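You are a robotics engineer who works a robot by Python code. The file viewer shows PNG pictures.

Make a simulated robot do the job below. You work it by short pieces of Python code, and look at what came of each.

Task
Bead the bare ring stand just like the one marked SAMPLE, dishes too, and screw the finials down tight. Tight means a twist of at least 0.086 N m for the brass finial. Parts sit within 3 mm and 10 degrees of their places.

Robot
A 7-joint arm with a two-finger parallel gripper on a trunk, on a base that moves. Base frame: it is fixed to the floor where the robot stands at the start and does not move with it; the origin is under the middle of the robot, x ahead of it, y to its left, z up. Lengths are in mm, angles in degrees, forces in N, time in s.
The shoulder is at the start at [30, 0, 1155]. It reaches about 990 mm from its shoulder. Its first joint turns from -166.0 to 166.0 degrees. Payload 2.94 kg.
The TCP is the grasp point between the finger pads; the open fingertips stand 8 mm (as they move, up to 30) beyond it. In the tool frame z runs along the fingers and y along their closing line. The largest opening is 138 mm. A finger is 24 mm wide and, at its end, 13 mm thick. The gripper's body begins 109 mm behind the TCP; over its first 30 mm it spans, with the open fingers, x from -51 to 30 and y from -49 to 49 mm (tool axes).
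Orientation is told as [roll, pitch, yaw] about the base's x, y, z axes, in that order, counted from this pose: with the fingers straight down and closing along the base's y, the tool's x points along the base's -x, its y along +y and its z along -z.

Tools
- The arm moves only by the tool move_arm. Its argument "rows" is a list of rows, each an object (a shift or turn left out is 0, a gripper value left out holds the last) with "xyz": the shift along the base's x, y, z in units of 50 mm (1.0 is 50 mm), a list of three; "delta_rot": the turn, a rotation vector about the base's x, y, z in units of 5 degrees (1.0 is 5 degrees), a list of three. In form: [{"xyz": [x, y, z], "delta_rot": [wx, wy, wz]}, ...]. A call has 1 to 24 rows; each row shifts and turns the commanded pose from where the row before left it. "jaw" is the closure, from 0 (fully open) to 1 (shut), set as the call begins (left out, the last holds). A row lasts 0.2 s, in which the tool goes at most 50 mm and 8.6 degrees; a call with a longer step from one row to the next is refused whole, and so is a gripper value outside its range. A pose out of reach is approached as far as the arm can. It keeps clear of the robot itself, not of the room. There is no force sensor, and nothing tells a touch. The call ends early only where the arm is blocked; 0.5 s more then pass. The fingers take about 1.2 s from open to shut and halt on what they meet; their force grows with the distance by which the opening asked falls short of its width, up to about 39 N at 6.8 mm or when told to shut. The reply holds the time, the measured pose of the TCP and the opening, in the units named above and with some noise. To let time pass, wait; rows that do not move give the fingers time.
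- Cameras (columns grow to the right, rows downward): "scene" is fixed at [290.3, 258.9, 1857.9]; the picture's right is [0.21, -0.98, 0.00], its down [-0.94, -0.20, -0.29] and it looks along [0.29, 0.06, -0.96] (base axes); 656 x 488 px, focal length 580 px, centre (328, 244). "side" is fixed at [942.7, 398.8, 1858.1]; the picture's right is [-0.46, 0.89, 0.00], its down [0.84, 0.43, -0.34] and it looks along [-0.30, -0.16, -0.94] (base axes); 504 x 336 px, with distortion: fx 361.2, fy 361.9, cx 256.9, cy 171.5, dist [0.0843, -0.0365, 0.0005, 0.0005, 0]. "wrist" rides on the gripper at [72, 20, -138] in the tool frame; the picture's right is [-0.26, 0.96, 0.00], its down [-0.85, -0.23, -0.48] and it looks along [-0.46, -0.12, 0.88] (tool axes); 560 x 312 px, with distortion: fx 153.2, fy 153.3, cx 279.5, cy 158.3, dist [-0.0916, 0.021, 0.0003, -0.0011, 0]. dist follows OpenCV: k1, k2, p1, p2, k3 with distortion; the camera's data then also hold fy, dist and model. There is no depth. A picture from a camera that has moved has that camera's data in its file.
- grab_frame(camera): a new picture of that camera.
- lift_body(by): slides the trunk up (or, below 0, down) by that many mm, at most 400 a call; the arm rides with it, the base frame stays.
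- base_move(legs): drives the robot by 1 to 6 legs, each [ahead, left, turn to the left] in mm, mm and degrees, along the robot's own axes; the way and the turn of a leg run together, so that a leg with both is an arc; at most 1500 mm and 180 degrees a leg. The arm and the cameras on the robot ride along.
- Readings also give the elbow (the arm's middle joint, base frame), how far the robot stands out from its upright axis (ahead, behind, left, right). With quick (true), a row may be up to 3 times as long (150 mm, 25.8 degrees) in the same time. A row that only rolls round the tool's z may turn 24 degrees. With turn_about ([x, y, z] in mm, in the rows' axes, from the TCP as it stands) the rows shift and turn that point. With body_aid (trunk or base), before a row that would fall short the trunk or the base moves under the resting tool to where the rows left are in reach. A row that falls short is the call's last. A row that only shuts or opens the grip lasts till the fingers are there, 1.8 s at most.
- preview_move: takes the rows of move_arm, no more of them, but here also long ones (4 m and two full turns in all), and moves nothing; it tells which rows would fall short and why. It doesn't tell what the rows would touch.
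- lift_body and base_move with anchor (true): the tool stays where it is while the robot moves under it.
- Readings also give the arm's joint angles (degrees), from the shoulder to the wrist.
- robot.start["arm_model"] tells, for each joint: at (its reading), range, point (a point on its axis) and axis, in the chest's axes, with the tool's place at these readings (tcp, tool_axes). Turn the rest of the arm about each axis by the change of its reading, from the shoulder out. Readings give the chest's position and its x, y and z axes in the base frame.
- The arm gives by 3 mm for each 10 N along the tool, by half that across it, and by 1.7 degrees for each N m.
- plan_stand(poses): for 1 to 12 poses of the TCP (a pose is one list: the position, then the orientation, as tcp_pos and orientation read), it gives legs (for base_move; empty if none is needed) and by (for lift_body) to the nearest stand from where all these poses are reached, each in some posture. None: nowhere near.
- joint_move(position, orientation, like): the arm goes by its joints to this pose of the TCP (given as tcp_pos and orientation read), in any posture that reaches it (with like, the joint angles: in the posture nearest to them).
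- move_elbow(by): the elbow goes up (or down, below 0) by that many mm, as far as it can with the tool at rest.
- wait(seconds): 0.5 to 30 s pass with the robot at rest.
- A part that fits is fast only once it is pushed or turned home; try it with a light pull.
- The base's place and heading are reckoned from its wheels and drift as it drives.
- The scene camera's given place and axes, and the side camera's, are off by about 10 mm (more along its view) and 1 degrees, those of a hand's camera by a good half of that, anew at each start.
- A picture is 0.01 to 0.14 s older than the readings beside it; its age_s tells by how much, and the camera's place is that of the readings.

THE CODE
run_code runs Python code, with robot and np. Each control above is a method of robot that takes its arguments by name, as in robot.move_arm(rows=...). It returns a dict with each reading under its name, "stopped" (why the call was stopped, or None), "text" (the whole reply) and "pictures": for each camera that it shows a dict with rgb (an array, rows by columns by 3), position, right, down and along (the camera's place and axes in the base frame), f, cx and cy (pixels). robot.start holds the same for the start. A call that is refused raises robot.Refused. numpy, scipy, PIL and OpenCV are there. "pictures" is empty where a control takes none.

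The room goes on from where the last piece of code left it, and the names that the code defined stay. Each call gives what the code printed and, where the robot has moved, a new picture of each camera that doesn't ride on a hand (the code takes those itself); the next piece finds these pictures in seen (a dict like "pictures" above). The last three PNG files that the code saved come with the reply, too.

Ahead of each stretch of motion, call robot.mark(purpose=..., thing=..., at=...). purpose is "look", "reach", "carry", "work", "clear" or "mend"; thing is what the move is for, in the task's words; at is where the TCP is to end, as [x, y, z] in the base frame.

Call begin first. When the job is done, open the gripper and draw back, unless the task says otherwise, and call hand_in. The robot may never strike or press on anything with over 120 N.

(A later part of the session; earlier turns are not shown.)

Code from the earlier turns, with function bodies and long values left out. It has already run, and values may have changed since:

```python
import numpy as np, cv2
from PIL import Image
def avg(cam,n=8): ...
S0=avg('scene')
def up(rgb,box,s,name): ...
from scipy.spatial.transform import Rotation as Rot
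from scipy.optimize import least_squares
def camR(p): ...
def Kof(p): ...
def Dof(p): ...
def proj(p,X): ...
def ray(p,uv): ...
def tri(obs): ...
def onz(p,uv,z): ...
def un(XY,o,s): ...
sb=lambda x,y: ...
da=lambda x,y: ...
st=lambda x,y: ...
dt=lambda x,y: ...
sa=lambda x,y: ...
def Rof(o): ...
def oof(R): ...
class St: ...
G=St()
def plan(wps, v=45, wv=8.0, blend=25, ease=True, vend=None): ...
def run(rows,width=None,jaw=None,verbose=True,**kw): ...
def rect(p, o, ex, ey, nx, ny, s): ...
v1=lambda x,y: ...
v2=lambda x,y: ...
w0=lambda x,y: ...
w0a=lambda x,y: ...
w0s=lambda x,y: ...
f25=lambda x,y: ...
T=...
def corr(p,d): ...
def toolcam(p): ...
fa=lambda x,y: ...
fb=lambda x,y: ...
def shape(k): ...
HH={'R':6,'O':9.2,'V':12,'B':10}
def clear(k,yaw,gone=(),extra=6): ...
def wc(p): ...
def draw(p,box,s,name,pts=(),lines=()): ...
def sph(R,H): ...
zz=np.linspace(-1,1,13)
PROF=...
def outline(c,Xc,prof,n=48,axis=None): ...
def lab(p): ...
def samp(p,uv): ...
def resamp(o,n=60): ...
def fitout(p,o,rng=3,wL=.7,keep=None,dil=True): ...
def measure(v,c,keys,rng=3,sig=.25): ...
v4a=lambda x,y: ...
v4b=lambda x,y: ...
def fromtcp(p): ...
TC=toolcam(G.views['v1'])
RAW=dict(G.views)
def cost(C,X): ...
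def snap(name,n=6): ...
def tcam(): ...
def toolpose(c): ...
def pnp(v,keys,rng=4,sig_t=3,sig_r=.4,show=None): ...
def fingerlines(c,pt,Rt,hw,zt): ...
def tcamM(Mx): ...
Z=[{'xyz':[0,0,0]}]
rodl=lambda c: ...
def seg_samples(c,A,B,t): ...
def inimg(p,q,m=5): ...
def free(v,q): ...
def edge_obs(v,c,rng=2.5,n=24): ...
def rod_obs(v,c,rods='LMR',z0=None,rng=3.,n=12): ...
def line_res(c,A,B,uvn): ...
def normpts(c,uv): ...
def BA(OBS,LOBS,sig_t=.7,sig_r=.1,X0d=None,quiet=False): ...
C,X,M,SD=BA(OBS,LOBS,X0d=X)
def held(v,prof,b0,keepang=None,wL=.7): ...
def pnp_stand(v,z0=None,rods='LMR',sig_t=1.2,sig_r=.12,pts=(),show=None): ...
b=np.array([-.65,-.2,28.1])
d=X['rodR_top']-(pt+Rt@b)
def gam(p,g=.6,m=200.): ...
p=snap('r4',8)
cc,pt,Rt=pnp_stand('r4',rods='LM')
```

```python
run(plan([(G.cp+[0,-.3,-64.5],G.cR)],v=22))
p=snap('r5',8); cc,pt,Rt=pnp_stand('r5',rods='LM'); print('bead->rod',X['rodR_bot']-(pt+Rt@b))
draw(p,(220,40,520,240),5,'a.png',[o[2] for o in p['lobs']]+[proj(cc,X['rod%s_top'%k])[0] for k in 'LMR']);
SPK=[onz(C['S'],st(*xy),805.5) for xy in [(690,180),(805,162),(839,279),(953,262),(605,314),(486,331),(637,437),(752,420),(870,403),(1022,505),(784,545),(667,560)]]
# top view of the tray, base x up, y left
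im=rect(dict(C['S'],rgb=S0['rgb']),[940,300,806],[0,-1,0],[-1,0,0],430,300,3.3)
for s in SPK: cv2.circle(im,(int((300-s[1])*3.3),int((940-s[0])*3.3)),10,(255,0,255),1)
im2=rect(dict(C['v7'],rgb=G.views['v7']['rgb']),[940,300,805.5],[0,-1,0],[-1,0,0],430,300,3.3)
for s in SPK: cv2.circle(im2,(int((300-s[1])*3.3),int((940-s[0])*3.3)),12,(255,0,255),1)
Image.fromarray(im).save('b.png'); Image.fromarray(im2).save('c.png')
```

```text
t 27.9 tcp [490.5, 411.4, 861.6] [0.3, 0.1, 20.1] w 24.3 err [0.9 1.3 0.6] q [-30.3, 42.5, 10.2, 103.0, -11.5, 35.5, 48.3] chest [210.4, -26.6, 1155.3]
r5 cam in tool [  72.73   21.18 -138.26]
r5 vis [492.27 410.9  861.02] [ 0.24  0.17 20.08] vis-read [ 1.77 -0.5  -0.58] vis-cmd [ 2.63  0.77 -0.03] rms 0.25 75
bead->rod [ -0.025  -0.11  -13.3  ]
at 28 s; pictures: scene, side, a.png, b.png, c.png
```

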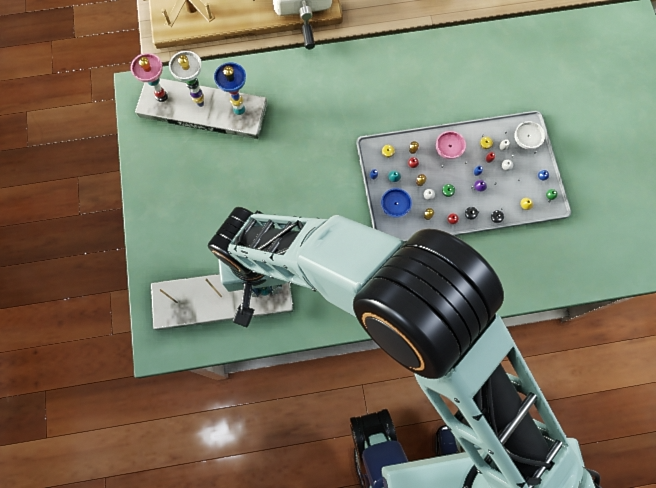

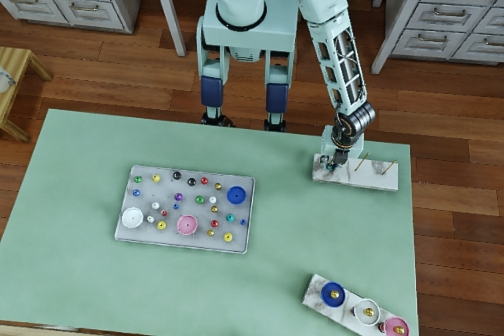

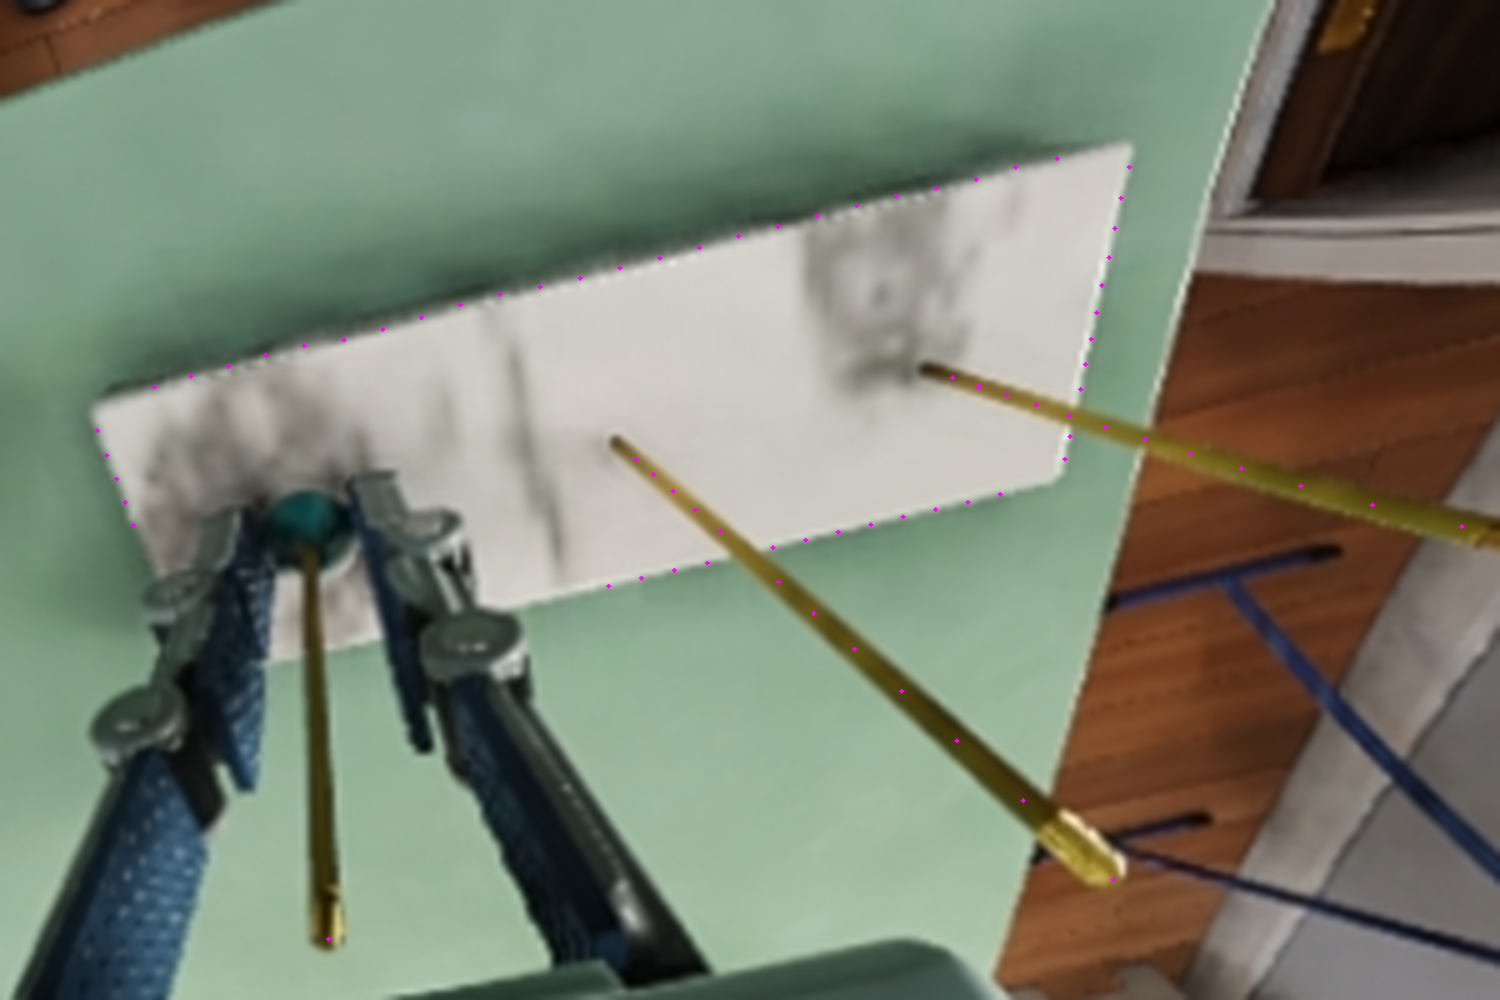

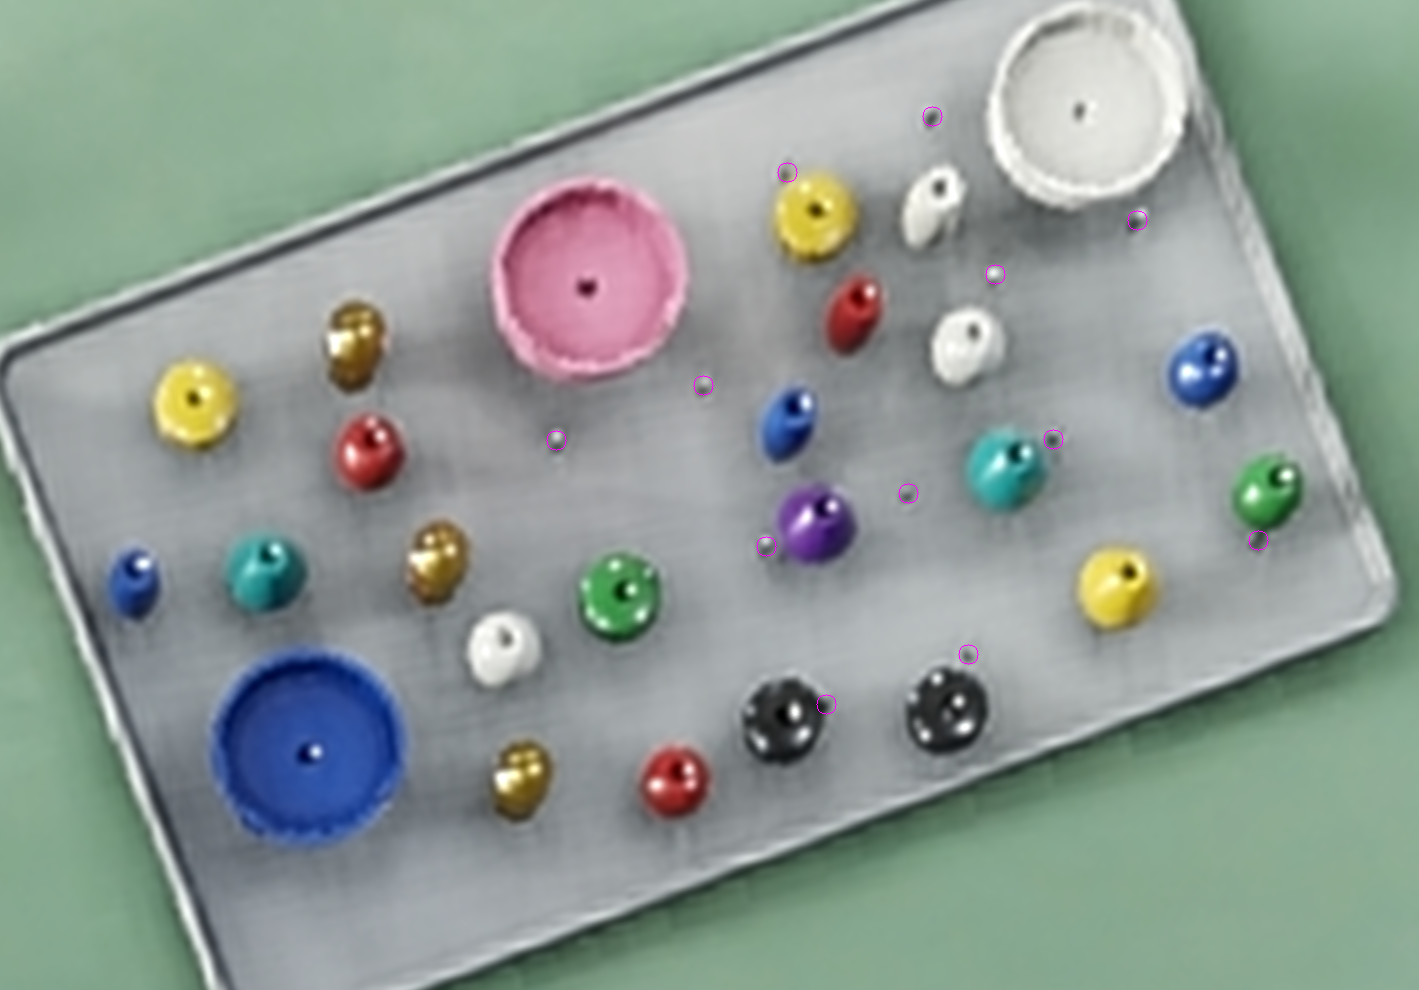

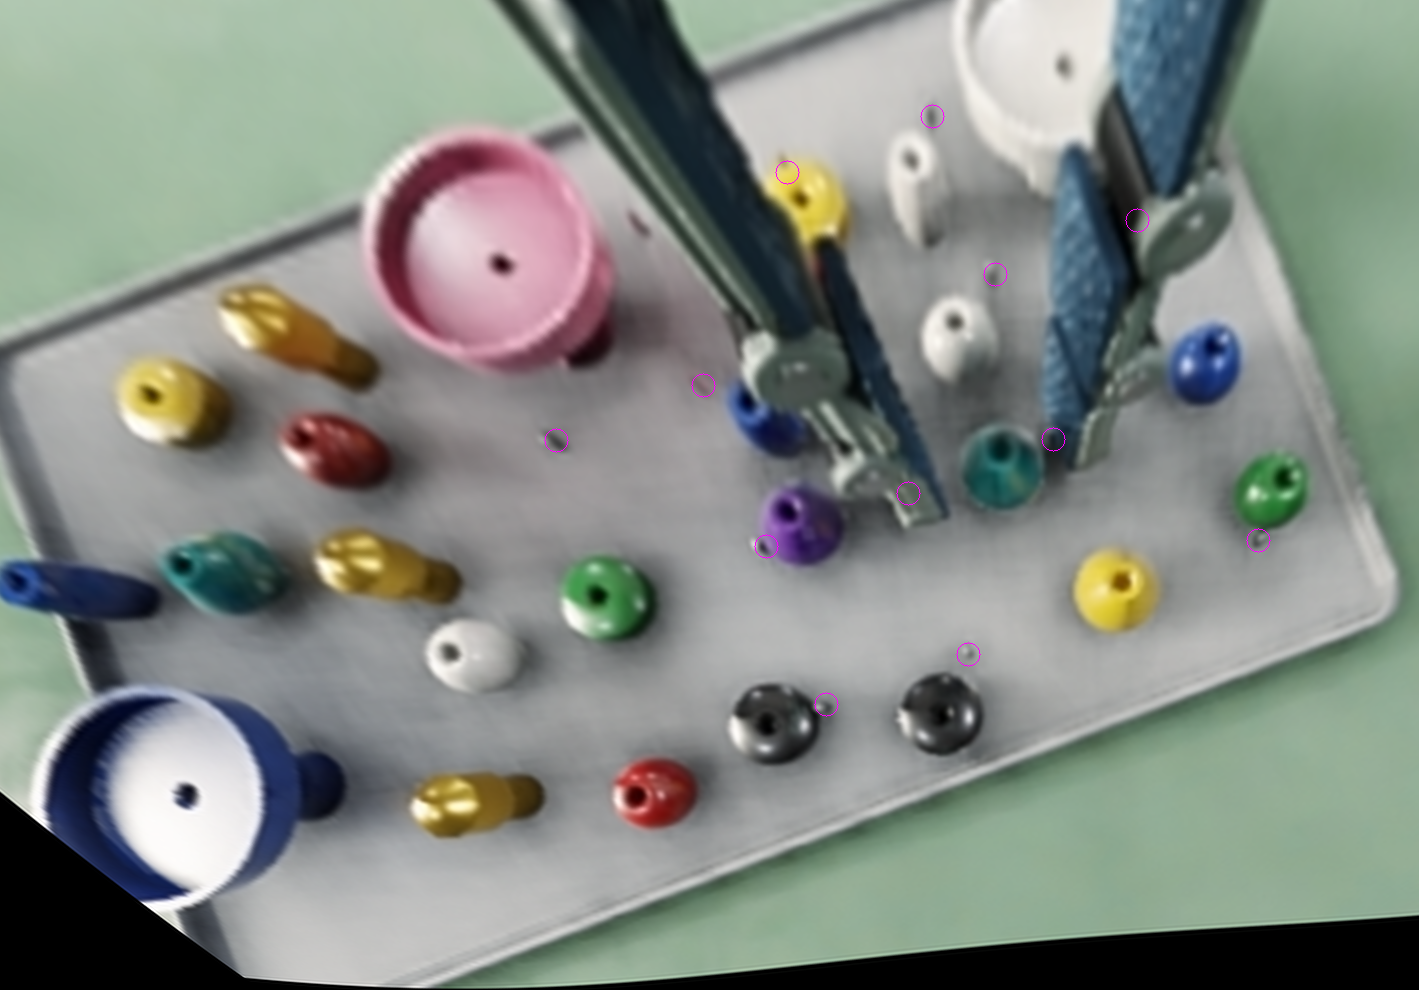

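```python
RAD={'R':12.3,'O':10.3,'V':8,'B':12.2}
trayc=[onz(C['S'],st(*xy),808) for xy in [(72,192),(968,65),(1115,572),(172,718)]]
rim=np.concatenate([np.linspace(trayc[i],trayc[(i+1)%4],120) for i in range(4)])[:,:2]
GONE={'teaB2'}
def clear(k,yaw,gone,extra=4):
    c=X[k][:2]; rr=RAD[shape(k)] if shape(k) else 28 if k[0]=='h' else 9
    a=np.radians(yaw); ex=np.array([np.cos(a),np.sin(a)]); ey=np.array([-np.sin(a),np.cos(a)]); best=(99,None); hy=rr+extra+13
    def dist(d,hx,hy): return np.hypot(max(abs(d@ex)-hx,0),max(abs(d@ey)-hy,0))
    for j in T:
        if j==k or j in gone: continue
        rj=RAD[shape(j)] if shape(j) else 28.5 if j[0]=='h' else 9
        tall=j[0] in 'hf' and k[0] not in 'hf'
        best=min(best,(dist(X[j][:2]-c,12+(2 if tall else 0),hy+(5 if tall else 0))-rj,j))
    sp=99
    if shape(k):
        best=min(best,(min(dist(d,12,hy) for d in rim-c),'rim'))
        for s in SPK:
            d=s[:2]-c; y=abs(d@ey); sp=min(sp,np.hypot(max(abs(d@ex)-12,0),max(y-hy,rr-1-y,0))-2)
    return best[0],sp
SEQ=[('L','blkR2'),('R','whiO2'),('R','yelR1'),('R','bluV1'),('L','redO2'),('M','bluV2'),('L','whiV'),('M','yelR2'),('M','purB'),('L','teaB1'),('R','redO1'),('M','whiO1'),('M','blkR1'),('M','grnO')]
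yaws=list(range(-70,111,10)); print('      ',' '.join('%6d'%y for y in yaws)); g=set(GONE)
for _,k in SEQ:
    print(k.ljust(6),' '.join('%3d/%2d'%tuple(np.minimum(clear(k,y,g),20)) for y in yaws)); g.add(k)
```

```text
-70    -60    -50    -40    -30    -20    -10      0     10     20     30     40     50     60     70     80     90    100    110
blkR2    0/ 0   0/ 1   0/ 3   0/ 6   0/ 2   0/ 3   0/ 4   0/ 4   0/ 2   4/ 0   0/-1   0/-2   0/-2   0/-2   0/-2   0/-2   0/-2   0/-2   0/ 0
whiO2    5/ 4   4/ 6   1/ 7  -2/ 8  -1/ 7   0/ 5   0/ 6   0/11  -2/ 8   0/ 6   3/ 2   3/-1   4/-2   5/-2   5/-2   3/-2   3/-2   4/ 0   5/ 4
yelR1    7/20   5/20   4/20   5/20   6/20   6/20   3/20   4/20   5/20   5/20   4/20   3/20   6/20   8/20   6/20   5/20   5/20   5/20   7/20
bluV1    1/20   0/20   0/20   0/20   0/20   0/20   0/20   0/20   0/20   0/20   0/20   0/20   0/20   0/20   0/20   0/20   0/20   0/20   1/20
redO2    0/20   0/20   0/20   0/20   0/20   0/20   0/20  -2/20  -3/20  -1/20   0/20  -1/20  -2/20  -2/20   0/20   0/20   0/20   0/20   0/20
bluV2   -7/ 2  -8/ 0  -9/ 1  -8/ 2  -3/ 2   0/ 1   2/ 0   4/ 2   5/ 6   5/ 9   2/11   3/ 7   0/ 3  -2/ 3  -6/ 4  -9/ 5  -8/ 5  -7/ 3  -7/ 2
whiV     2/ 0   2/-2   0/-2  -3/-1  -5/-1  -9/-2 -13/-2 -16/ 0 -15/ 3 -13/ 6 -13/ 8 -14/10 -16/ 6 -15/ 4 -11/ 5  -6/ 6  -2/ 6   0/ 4   2/ 0
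yelR2   -2/-2  -3/-2  -4/-2  -1/-2   3/-2   7/-2  10/ 0  11/ 2  13/ 5  13/ 8  11/ 9  11/ 6   9/ 3   5/ 1   1/-1  -3/-2  -4/-2  -2/-2  -2/-2
purB    14/ 8  17/ 5  20/ 3  20/ 1  20/ 0  20/-2  19/-2  19/-2  20/-2  20/-2  20/-2  17/-2  15/-2  14/ 0  15/ 1  16/ 3  16/ 5  14/ 8  14/ 8
teaB1    0/20  -1/20  -1/20   1/20   5/20   5/20   6/20   7/20   6/20   4/20   5/20   6/20   6/20   2/20  -1/20  -1/20   0/20   0/20   0/20
redO1   -9/20  -9/20  -8/20  -3/20  -1/20   2/20   4/20   6/20   6/20   6/20   4/20   2/20   0/20  -4/20  -8/20  -9/20  -9/20  -9/20  -9/20
whiO1   -9/20  -9/20  -9/20  -9/20  -9/20  -8/20  -3/20  -2/20  -1/20   0/20   0/20  -1/20  -2/20   0/20   0/20   0/20  -3/20  -7/20  -9/20
blkR1    2/ 8   0/ 8   0/ 5   0/ 3   1/ 0   3/-1   6/-2  10/-2  14/-2  19/-2  15/-2  10/-2   6/-2   3/-2   1/-1   0/ 0   0/ 3   0/ 5   2/ 8
grnO     3/-2   3/-2   1/ 0   0/ 0   0/ 2   0/ 4   0/ 6   0/ 6   0/ 4   0/ 2   0/ 1   0/ 0   0/-1   0/-2   0/-2   0/-2   1/-2   1/-2   3/-2
at 28 s; pictures: none, as the robot has not moved
```

```python
ims=[]
u=np.array([-.342,.94,0]); 
for v in ['S','D','v1','v2','v4','v7','r1']:
    c=dict(C[v],rgb=G.views[v]['rgb'])
    row=[]
    for cn in [0,3,2]:
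        o=trayc[cn]+[35,35,0]; o[2]=810
        im=rect(c,o,[0,-1,0],[-1,0,0],70,70,3); im=im.copy(); cv2.drawMarker(im,(105,105),(255,0,0),cv2.MARKER_CROSS,14,1); cv2.putText(im,v,(3,14),0,.5,(255,0,0),1); row.append(im)
    ims.append(np.vstack(row))
Image.fromarray(np.hstack(ims)).save('a.png')
draw(G.views['v3'],(0,120,90,180),14,'b.png');
```

```text
at 28 s; pictures: a.png, b.png
```

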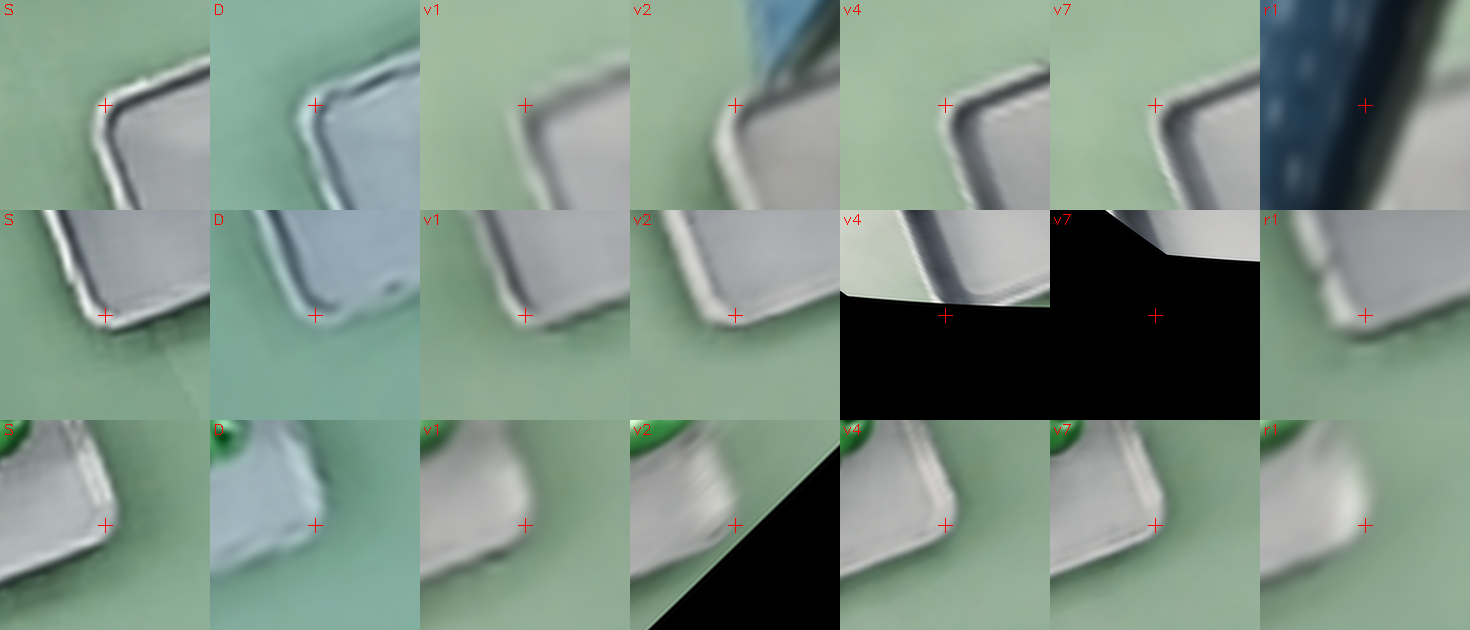

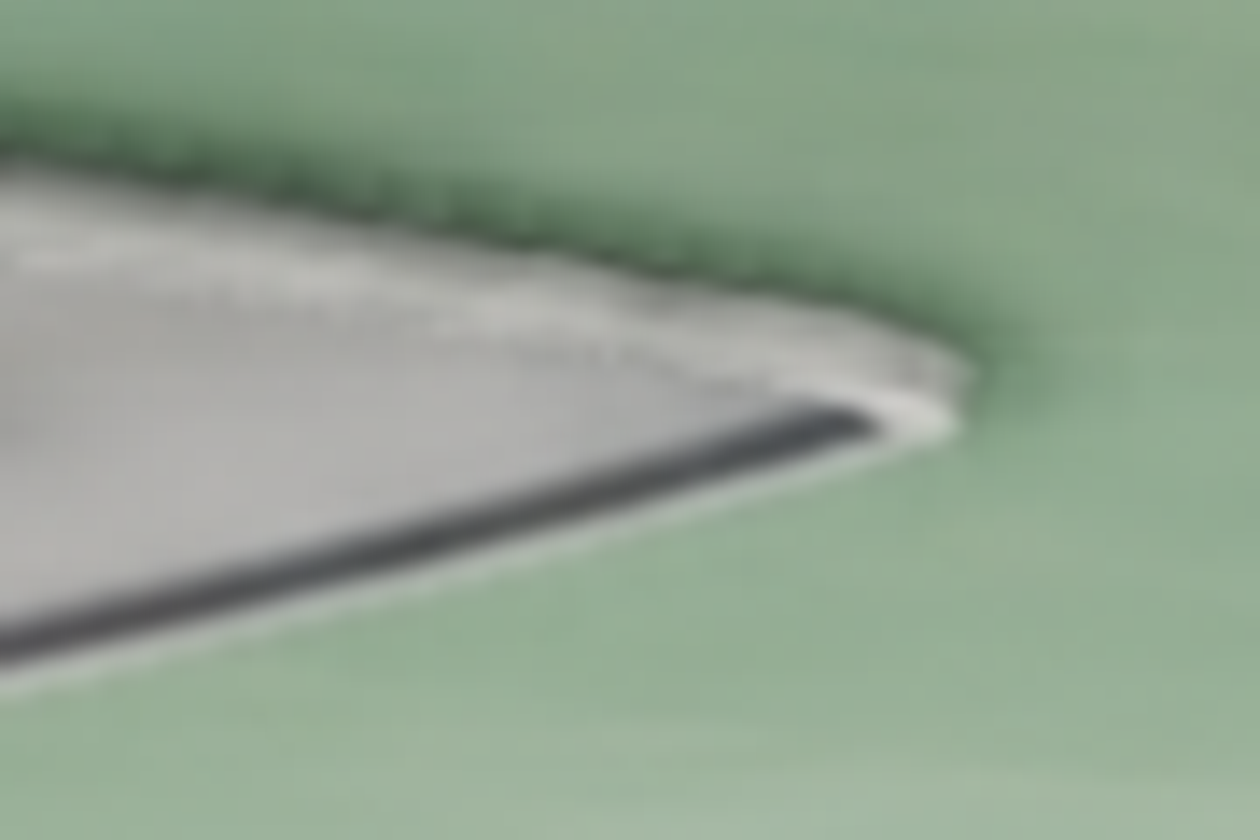

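```python
OFF=np.array([1.8,.9,-.6]); NV=np.array([np.cos(np.radians(19.5)),np.sin(np.radians(19.5)),0])
def snap(name,n=6):
    p=avg('wrist',n); p['read']=np.array(G.r['tcp_pos'],float); Rr=Rof(G.r['orientation']); Rc=camR(p).T@camR(TC)
    Rt=Rot.from_matrix([Rr,Rc]).mean().as_matrix(); ct=p['position']-Rt@TC['position']
    p['tcp']=.6*(G.cp+OFF)+.2*p['read']+.2*ct; p['ori']=oof(Rt); p['width']=G.r['width']; p['cmd']=G.cp.copy(); p['cR']=G.cR.copy()
    RAW[name]=p; lab(p); G.views[name]=fromtcp(p); return G.views[name]
FPOLY=lambda w:np.array([[270-w*.55-8,146],[290+w*.55+2,128],[335+w*.4,160],[372,232],[410,224],[490,312],[120,312],[155,262],[210,250],[232-w*.3,180]],np.float32)
def visible(v,skip=()):
    c=wc(G.views[v]); out=[]; poly=FPOLY(G.views[v]['width']); occ={}
    for k in T:
        if k in GONE: continue
        pr=PROF[shape(k)] if shape(k) else np.array([[10,-25],[28.5,-3],[28.5,8]]) if k[0]=='h' else np.array([[7,-18],[9,0],[8,10]])
        Y=(X[k]-c['position'])@camR(c).T
        if Y[2]<40 or np.hypot(*Y[:2])/Y[2]>1.7: continue
        occ[k]=outline(c,X[k],pr,24)
    for k,o in occ.items():
        if not shape(k) or k in skip: continue
        if np.mean([cv2.pointPolygonTest(poly,(float(a),float(b)),False)>0 for a,b in o])>.1: continue
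        if any(j!=k and np.mean([cv2.pointPolygonTest(o2,(float(a),float(b)),False)>0 for a,b in o])>.2 and np.linalg.norm(X[j]-c['position'])<np.linalg.norm(X[k]-c['position']) for j,o2 in occ.items()): continue
        out.append(k)
    return out
def pnp_tray(v,skip=(),rng=3.5):
    p=G.views[v]; c=wc(p); oo,L=measure(v,c,visible(v,skip),rng)
    P=np.array([X[o[1]] for o in oo]); uv=np.array([o[2] for o in oo]); sg=np.array([o[3] for o in oo])
    f=lambda d:np.r_[((proj(corr(c,d),P)-uv)/sg[:,None]).ravel(),d[:3]/1.5,d[3:]/.12]
    s=least_squares(f,np.zeros(6),loss='cauchy',f_scale=2); cc=corr(c,s.x); pt,Rt=toolpose(cc)
    e=np.linalg.norm(proj(cc,P)-uv,axis=1)
    print(v,'vis',pt.round(2),oof(Rt).round(2),'vis-cmd',(pt-p['cmd']).round(2),'med',np.median(e).round(2),'max',e.max().round(1),len(oo))
    p['cc']=cc; p['obs']=[o for o,x in zip(oo,e) if x<.8]; p['L']=L
    return cc,pt,Rt
def leave_to(xy,yaw,z=880):
    R=Rof([0,0,yaw]); h=max(G.cp[2]+35,915)
    t=np.array([xy[0],xy[1],z])-OFF; w1=G.cp+NV*45; w1[2]=G.cp[2]+.7*(h-G.cp[2]); w2=G.cp+NV*85+[0,-25,0]; w2[2]=h
    dv=t-w2; dv[2]=0; w3=t-dv/np.linalg.norm(dv)*25+[0,0,25]
    return plan([(w1,G.cR),(w2,G.cR),(w3,R),(t,R)],blend=25)
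robot.mark(purpose='clear',thing='teal bicone bead',at=[492,411,861])
run(Z,width=31)
p=snap('r6')
robot.mark(purpose='reach',thing='blue oval bead',at=[806,63,842])
run(leave_to(X['bluV2'],20),width=26)
p=snap('h2'); cc,pt,Rt=pnp_tray('h2')
draw(p,(170,40,470,220),5,'a.png',[],p['L']+[outline(cc,X['bluV2'],PROF['V'])]);
draw(G.views['r6'],(240,110,330,200),9,'b.png');
```

```text
t 28.5 tcp [490.4, 411.3, 861.5] [0.3, 0.1, 20.1] w 31.3 err [0.8 1.2 0.5] q [-30.3, 42.5, 10.2, 103.0, -11.6, 35.5, 48.3] chest [210.4, -26.6, 1155.2]
t 31.9 tcp [807.1, 61.8, 882.7] [0.3, 0.1, 20.1] w 25.3 err [ 2.4 -0.1  2.1] q [19.9, 49.1, 9.9, 84.1, -9.9, 47.8, -5.7] chest [210.4, -26.6, 1154.8]
h2 vis [806.09  62.55 881.57] [ 0.17  0.16 20.13] vis-cmd [1.44 0.63 0.97] med 0.17 max 1.0 13
at 32 s; pictures: scene, side, a.png, b.png
```

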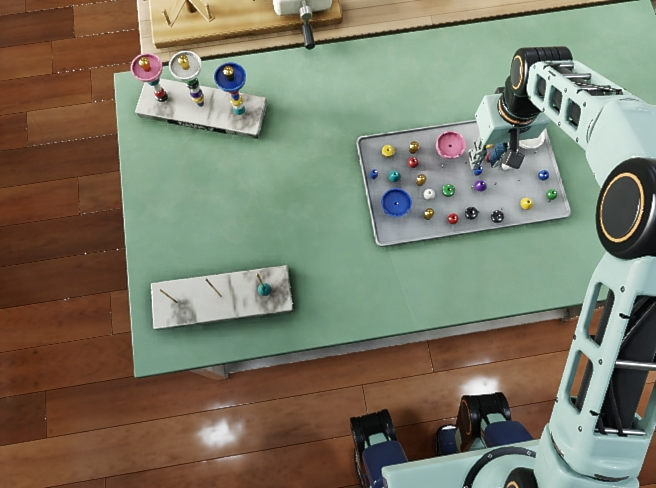

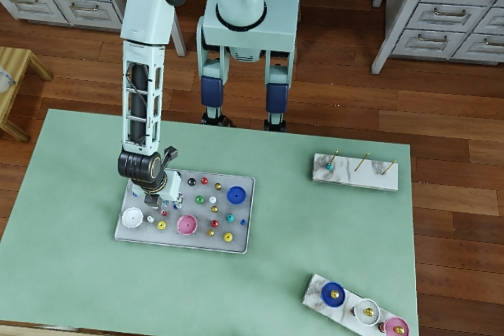

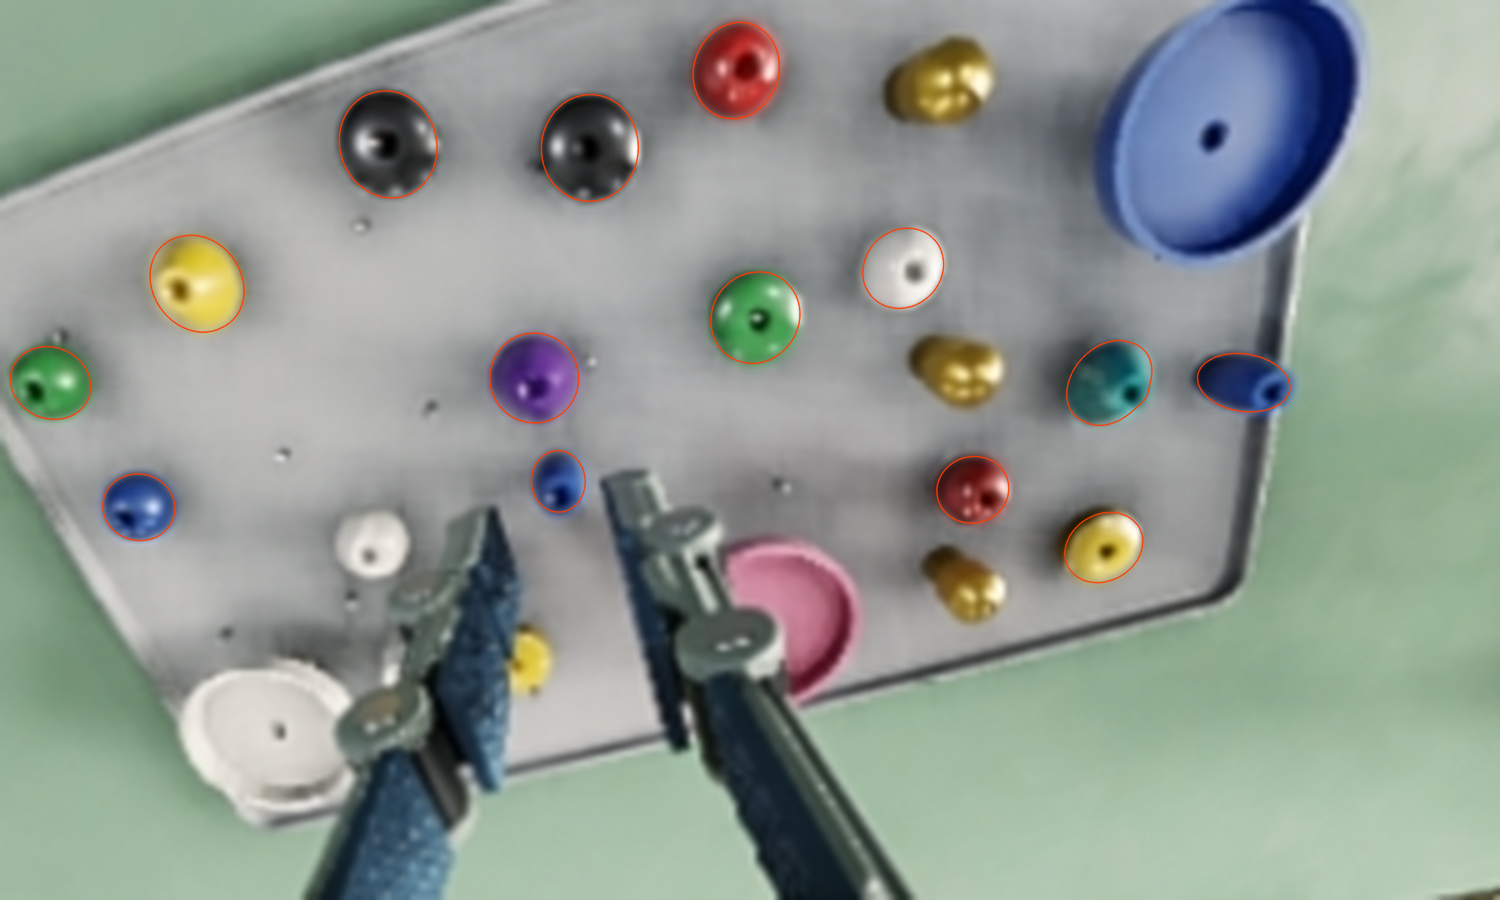

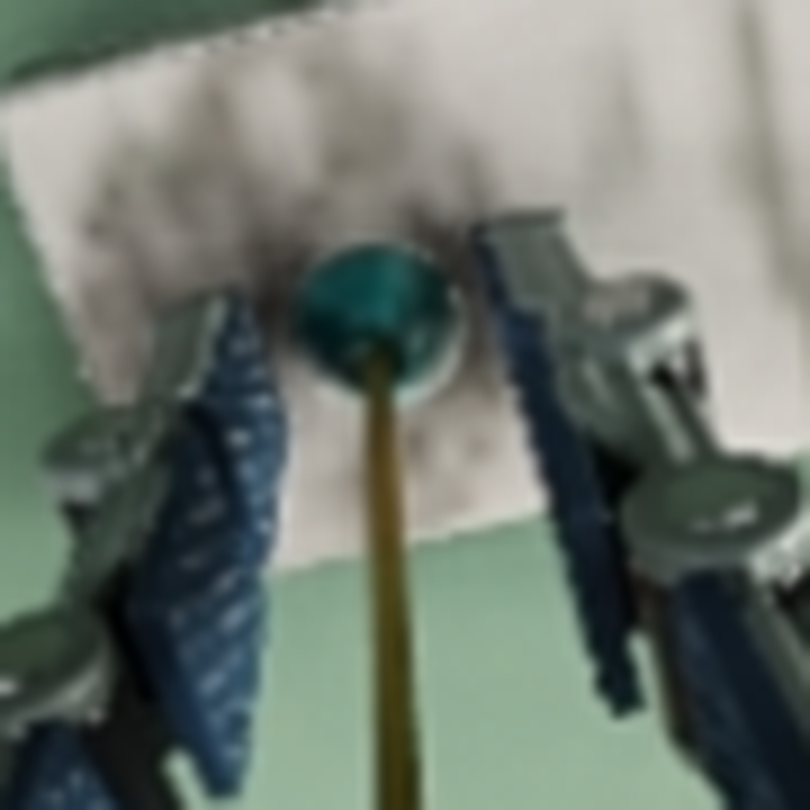

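```python
d=X['bluV2']-pt; d[2]=838-pt[2]; print(d)
run(plan([(G.cp+[d[0],d[1],-12],G.cR),(G.cp+d,G.cR)],v=16,blend=5))
p=snap('g2'); cc,pt,Rt=pnp_tray('g2',['bluV2']); print(G.r['chest axes'])
draw(gam(p),(245,115,320,180),12,'a.png',[],[outline(cc,X['bluV2'],PROF['V'])]);
```

```text
[  0.357   0.269 -43.568]
t 33.1 tcp [807.0, 63.0, 837.4] [0.3, 0.1, 20.1] w 25.3 err [2.  0.8 0.4] q [20.0, 53.9, 10.2, 83.5, -11.7, 43.9, -4.5] chest [210.3, -26.6, 1154.4]
g2 vis [806.56  63.25 837.49] [ 0.14  0.09 20.15] vis-cmd [1.55 1.06 0.46] med 0.26 max 0.7 13
[[0.9329, 0.3601, 0.0001], [-0.3601, 0.9329, 0.0], [-0.0001, 0.0, 1.0]]
at 33 s; pictures: scene, side, a.png
```

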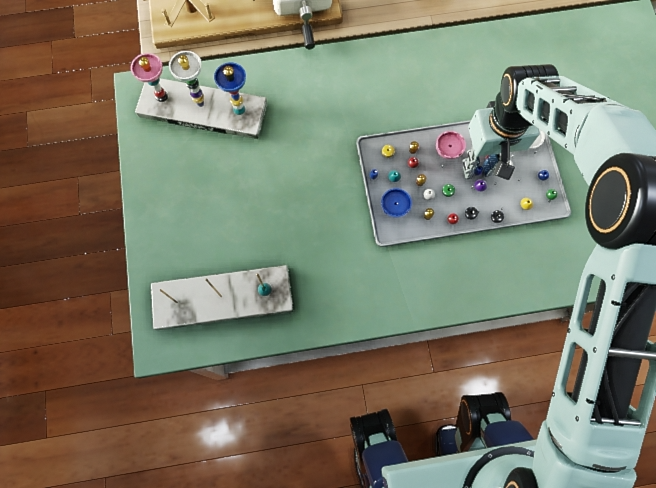

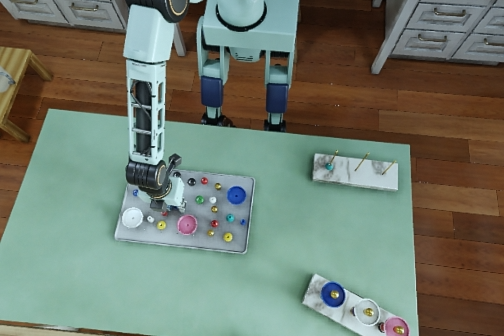

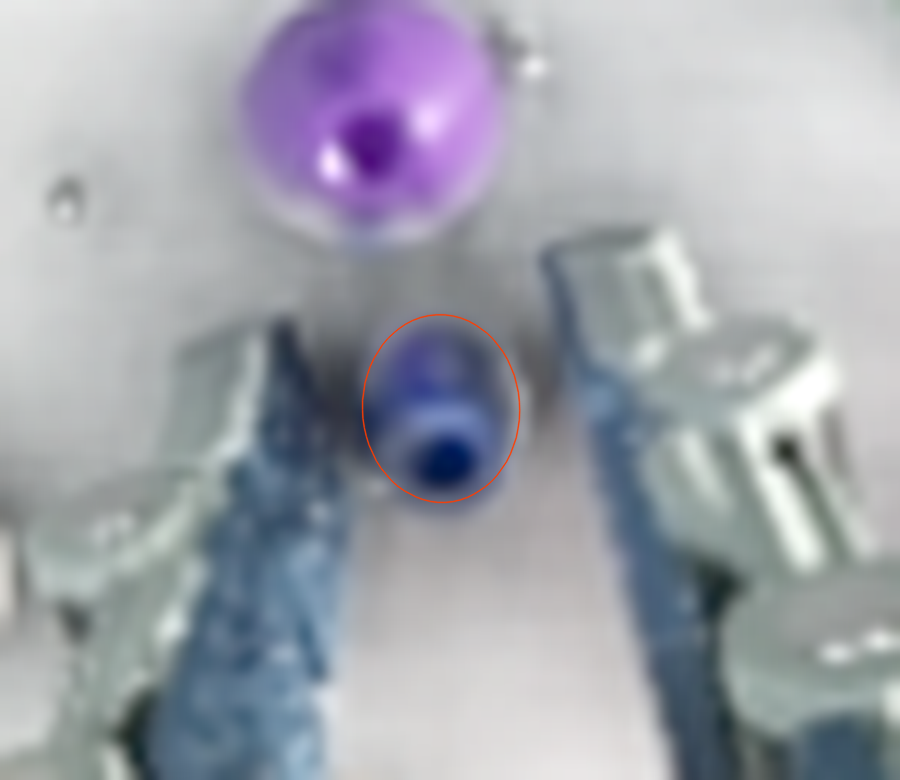

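```python
r=run(Z,width=12.5)
p=snap('g2c',8); cc,pt,Rt=pnp_tray('g2c',['bluV2'])
def hole(p,uv,rad=2.2,sig=1.1):
    # centre of the dark spot near uv
    from scipy.ndimage import gaussian_filter
    g=np.arange(-6,6.01,.25); U=np.stack(np.meshgrid(uv[0]+g,uv[1]+g),-1); L=np.log(np.clip(samp(p,U)[...,0],0,None)+8)
    D=gaussian_filter(L,sig*4*.9)-gaussian_filter(L,sig*4*2.2); m=np.linalg.norm(U-uv,axis=-1)<=rad; D=np.where(m,D,9)
    i=np.unravel_index(D.argmin(),D.shape); w=np.clip(.7*D[i]-D,0,None)*(np.linalg.norm(U-U[i],axis=-1)<1.8)
    return (U*w[...,None]).sum((0,1))/w.sum(),-D[i]
VC={v:C[v] for v in['S','v2','v4','v6','v7','v9']}; VC.update({v:G.views[v]['cc'] for v in['h2','g2']})
for k in ['bluV1','bluV2','whiV','redV','redO1','redO2','whiO1','whiO2','grnO','purB','teaB1','yelB','blkR1','blkR2','yelR1','grnR']:
    oo=[]
    for v,c in VC.items():
        u=proj(c,X[k]+[0,0,HH[shape(k)]])[0]
        if v=='v2' or not inimg(G.views[v],u[None])[0] or (v!='S' and k not in('bluV2',) and cv2.pointPolygonTest(FPOLY(30),(float(u[0]),float(u[1])),False)>0 and not(v=='v4' and k[:3]=='whi')): continue
        if k=='bluV2' and v in('v6','v7','v9'): continue
        h,s=hole(G.views[v],u,sig=.8 if v=='S' else 1.1); oo.append((c,h))
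    if len(oo)>1: H,e=tri(oo); print(k,(H-X[k]).round(2),H[2].round(1),len(oo),np.abs(e).max())
Image.fromarray(np.hstack([draw(gam(G.views[v]),(260,125,305,170),16,None) for v in('g2','g2c')])).save('a.png')
```

```text
t 33.8 tcp [807.0, 63.0, 837.3] [0.3, 0.1, 20.1] w 16.1 err [2.  0.8 0.3] q [20.0, 53.8, 10.2, 83.5, -11.7, 43.9, -4.5] chest [210.4, -26.6, 1154.4]
g2c vis [806.48  63.27 837.55] [ 0.14  0.09 20.14] vis-cmd [1.48 1.08 0.52] med 0.27 max 0.7 13
bluV1 [ 0.54  1.02 10.94] 825.8 7 0.3
bluV2 [ 0.84  0.8  11.24] 825.9 4 0.3
whiV [ 0.95  0.37 11.14] 825.9 2 0.1
redO1 [0.29 1.21 7.68] 821.0 7 0.2
redO2 [-0.11  0.93  7.3 ] 820.6 7 0.7
whiO1 [-0.26 -0.54  7.65] 821.0 7 0.2
whiO2 [-0.17  0.07  7.56] 820.9 2 0.0
grnO [-0.24  0.77  9.29] 822.5 7 0.4
purB [ 0.43  0.65 10.06] 822.9 7 0.4
teaB1 [ 0.11  0.73 10.1 ] 822.9 7 0.4
yelB [ 0.23 -0.36  9.74] 822.7 7 0.5
blkR1 [-0.31  0.99  3.  ] 812.9 7 0.8
blkR2 [-0.07  0.2   3.57] 813.5 7 1.1
yelR1 [0.4  0.61 4.16] 814.0 7 0.3
grnR [0.45 0.07 3.47] 813.7 7 0.3
at 34 s; pictures: scene, side, a.png
```

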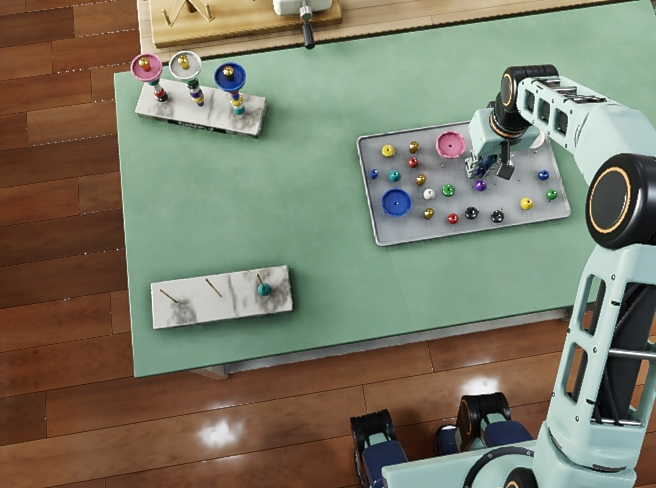

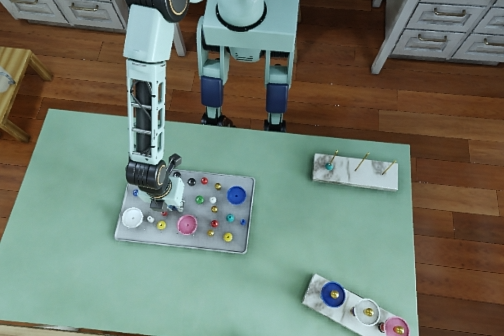

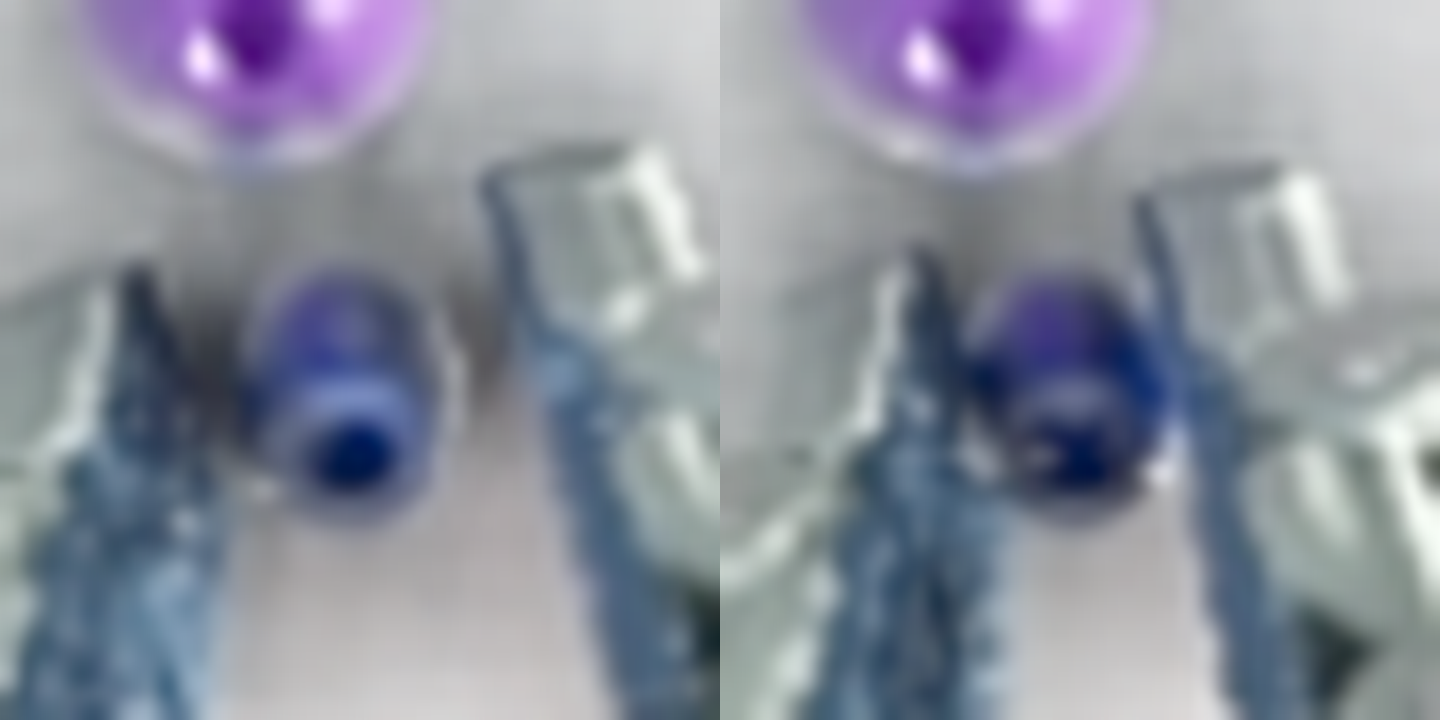

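```python
HH={'R':6.1,'O':9.25,'V':12.1,'B':9.8}; FLOOR=804.0
PROF['V']=np.c_[8.05*np.sqrt(1-.66*zz**2),12.1*zz]
for k in ['bluV1','bluV2','whiV','redV']:
    X[k]=X[k]+[.55,.45,0]; X[k][2]=816.0
OFS=np.array([2.6,.6,-.5]); G.top={'L':819.6,'M':819.6,'R':819.6+19.6}; G.n=2
def in_hand(k,pt,Rt):
    b=Rt.T@(np.r_[X[k][:2],FLOOR+HH[shape(k)]]-pt); print('in hand',b.round(2)); b[1]=-.2; return b
def carry(rod,b,hh,gap=7,yaw=20,lift=70):
    R=Rof([0,0,yaw]); top=X['rod%s_top'%rod]
    t=top+[0,0,gap+hh]-R@b-OFS; zsafe=max(t[2]+14,972+hh+b[2] if rod=='L' else 0)
    w=t+NV*45+[0,-12,0]; w[2]=zsafe; w2=t+[0,0,14]
    run(plan([(G.cp+[0,0,lift],G.cR),(w,R),(w2,R),(t,R)],blend=22))
def aim(name,rod,b,extra=()):
    p=snap(name,8); z0={k:G.top[k]+12 for k in 'LMR'}
    cc,pt,Rt=pnp_stand(name,z0); d=X['rod%s_top'%rod]-(pt+Rt@b); print('part->rod',d.round(2))
    return p,cc,pt,Rt,d
def showhand(p,cc,pt,Rt,b,prof,rod,hh):
    a=draw(p,(150,40,430,190),3.6,None,[o[2] for o in p['lobs']])
    u=proj(tcam(),b-[0,0,hh-1.3])[0]
    z=draw(gam(p),(262,120,302,170),10.8,None,[u,proj(cc,X['rod%s_top'%rod])[0]],[outline(tcam(),b,prof*[1,-1])])
    Image.fromarray(np.hstack([a,z])).save('a.png')
b=in_hand('bluV2',pt,Rt); GONE.add('bluV2')
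robot.mark(purpose='carry',thing='blue oval bead',at=[466,486,855])
carry('M',b,12.1)
p,cc,pt,Rt,d=aim('m1','M',b); showhand(p,cc,pt,Rt,b,PROF['V'],'M',12.1)
```

```text
in hand [-0.52 -0.23 21.45]
t 37.7 tcp [462.9, 487.8, 999.4] [-0.1, 0.0, 20.1] w 16.1 err [-0.1  2.2  0.5] q [-33.9, 36.1, 16.0, 87.0, -11.1, 58.3, 53.7] chest [210.4, -26.7, 1154.9]
m1 vis [464.54 487.3  998.78] [-0.1  -0.02 20.08] vis-read [0.6  0.53 0.17] vis-cmd [ 1.5   1.68 -0.11] rms 0.13 84
part->rod [  1.08  -1.05 -19.49]
at 38 s; pictures: scene, side, a.png
```

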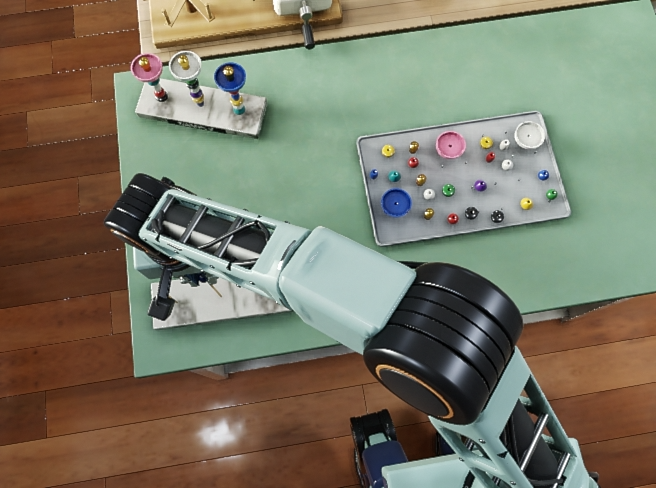

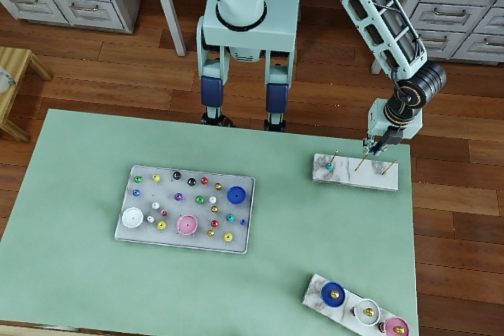

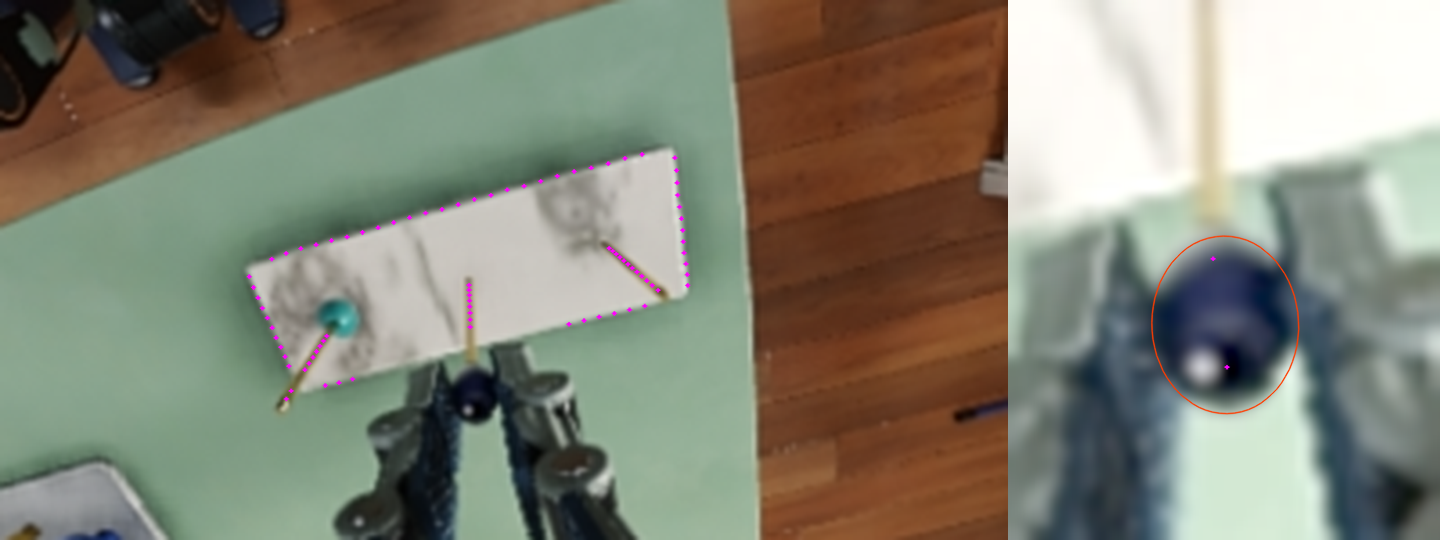

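```python
def thread(rod,b,hh,d,name,depth=5.5):
    # from the hover: correct, enter, check, slide home
    dz=d[2]+hh-depth
    run(plan([(G.cp+[d[0],d[1],-2.5],G.cR),(G.cp+[d[0],d[1],dz],G.cR)],v=5,blend=1))
    p,cc,pt,Rt,d2=aim(name,rod,b)
    lag=d2[2]+hh-depth   # below 0: the hand was held back
    print('lag',round(lag,2))
    if lag<-1.6 or np.hypot(*d2[:2])>1.6:
        showhand(p,cc,pt,Rt,b,PROF['O'],rod,hh); raise RuntimeError('check')
    zt=max(G.top[rod]+hh+1.5+b[2],X['rod%s_top'%rod][2]-100)
    dz=zt-pt[2]; n=.6*d2[:2]
    if dz<-1: run(plan([(G.cp+[n[0],n[1],max(-12,dz/2)],G.cR),(G.cp+[n[0],n[1],dz],G.cR)],v=24,blend=4))
    p,cc,pt,Rt,d3=aim(name+'e',rod,b); print('gap under part',round((pt+Rt@b)[2]-hh-G.top[rod],2))
    return p,cc,pt,Rt
p,cc,pt,Rt=thread('M',b,12.1,d,'m1b')
draw(p,(100,40,460,250),4,'a.png',[proj(cc,X['rod%s_top'%k])[0] for k in 'LMR']);
```

```text
t 38.8 tcp [464.9, 486.6, 986.8] [-0.1, 0.0, 20.1] w 16.1 err [0.8 2.  0.8] q [-33.9, 37.1, 15.7, 87.7, -11.3, 56.7, 53.8] chest [210.4, -26.6, 1154.9]
m1b vis [466.1  486.72 986.61] [-0.08 -0.   20.07] vis-read [0.9  1.06 0.25] vis-cmd [1.97 2.15 0.6 ] rms 0.13 82
part->rod [-0.47 -0.48 -7.32]
lag -0.72
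t 40.9 tcp [464.9, 486.1, 857.4] [-0.1, -0.1, 20.1] w 16.1 err [1.1 1.8 0.2] q [-35.2, 49.2, 13.7, 90.2, -15.6, 42.4, 56.9] chest [211.1, -26.2, 1156.0]
m1be vis [465.47 485.77 858.  ] [-0.01 -0.03 20.06] vis-read [0.6  0.25 1.14] vis-cmd [1.63 1.48 0.76] rms 0.26 74
part->rod [  0.15   0.45 121.29]
gap under part 4.86
at 41 s; pictures: scene, side, a.png
```

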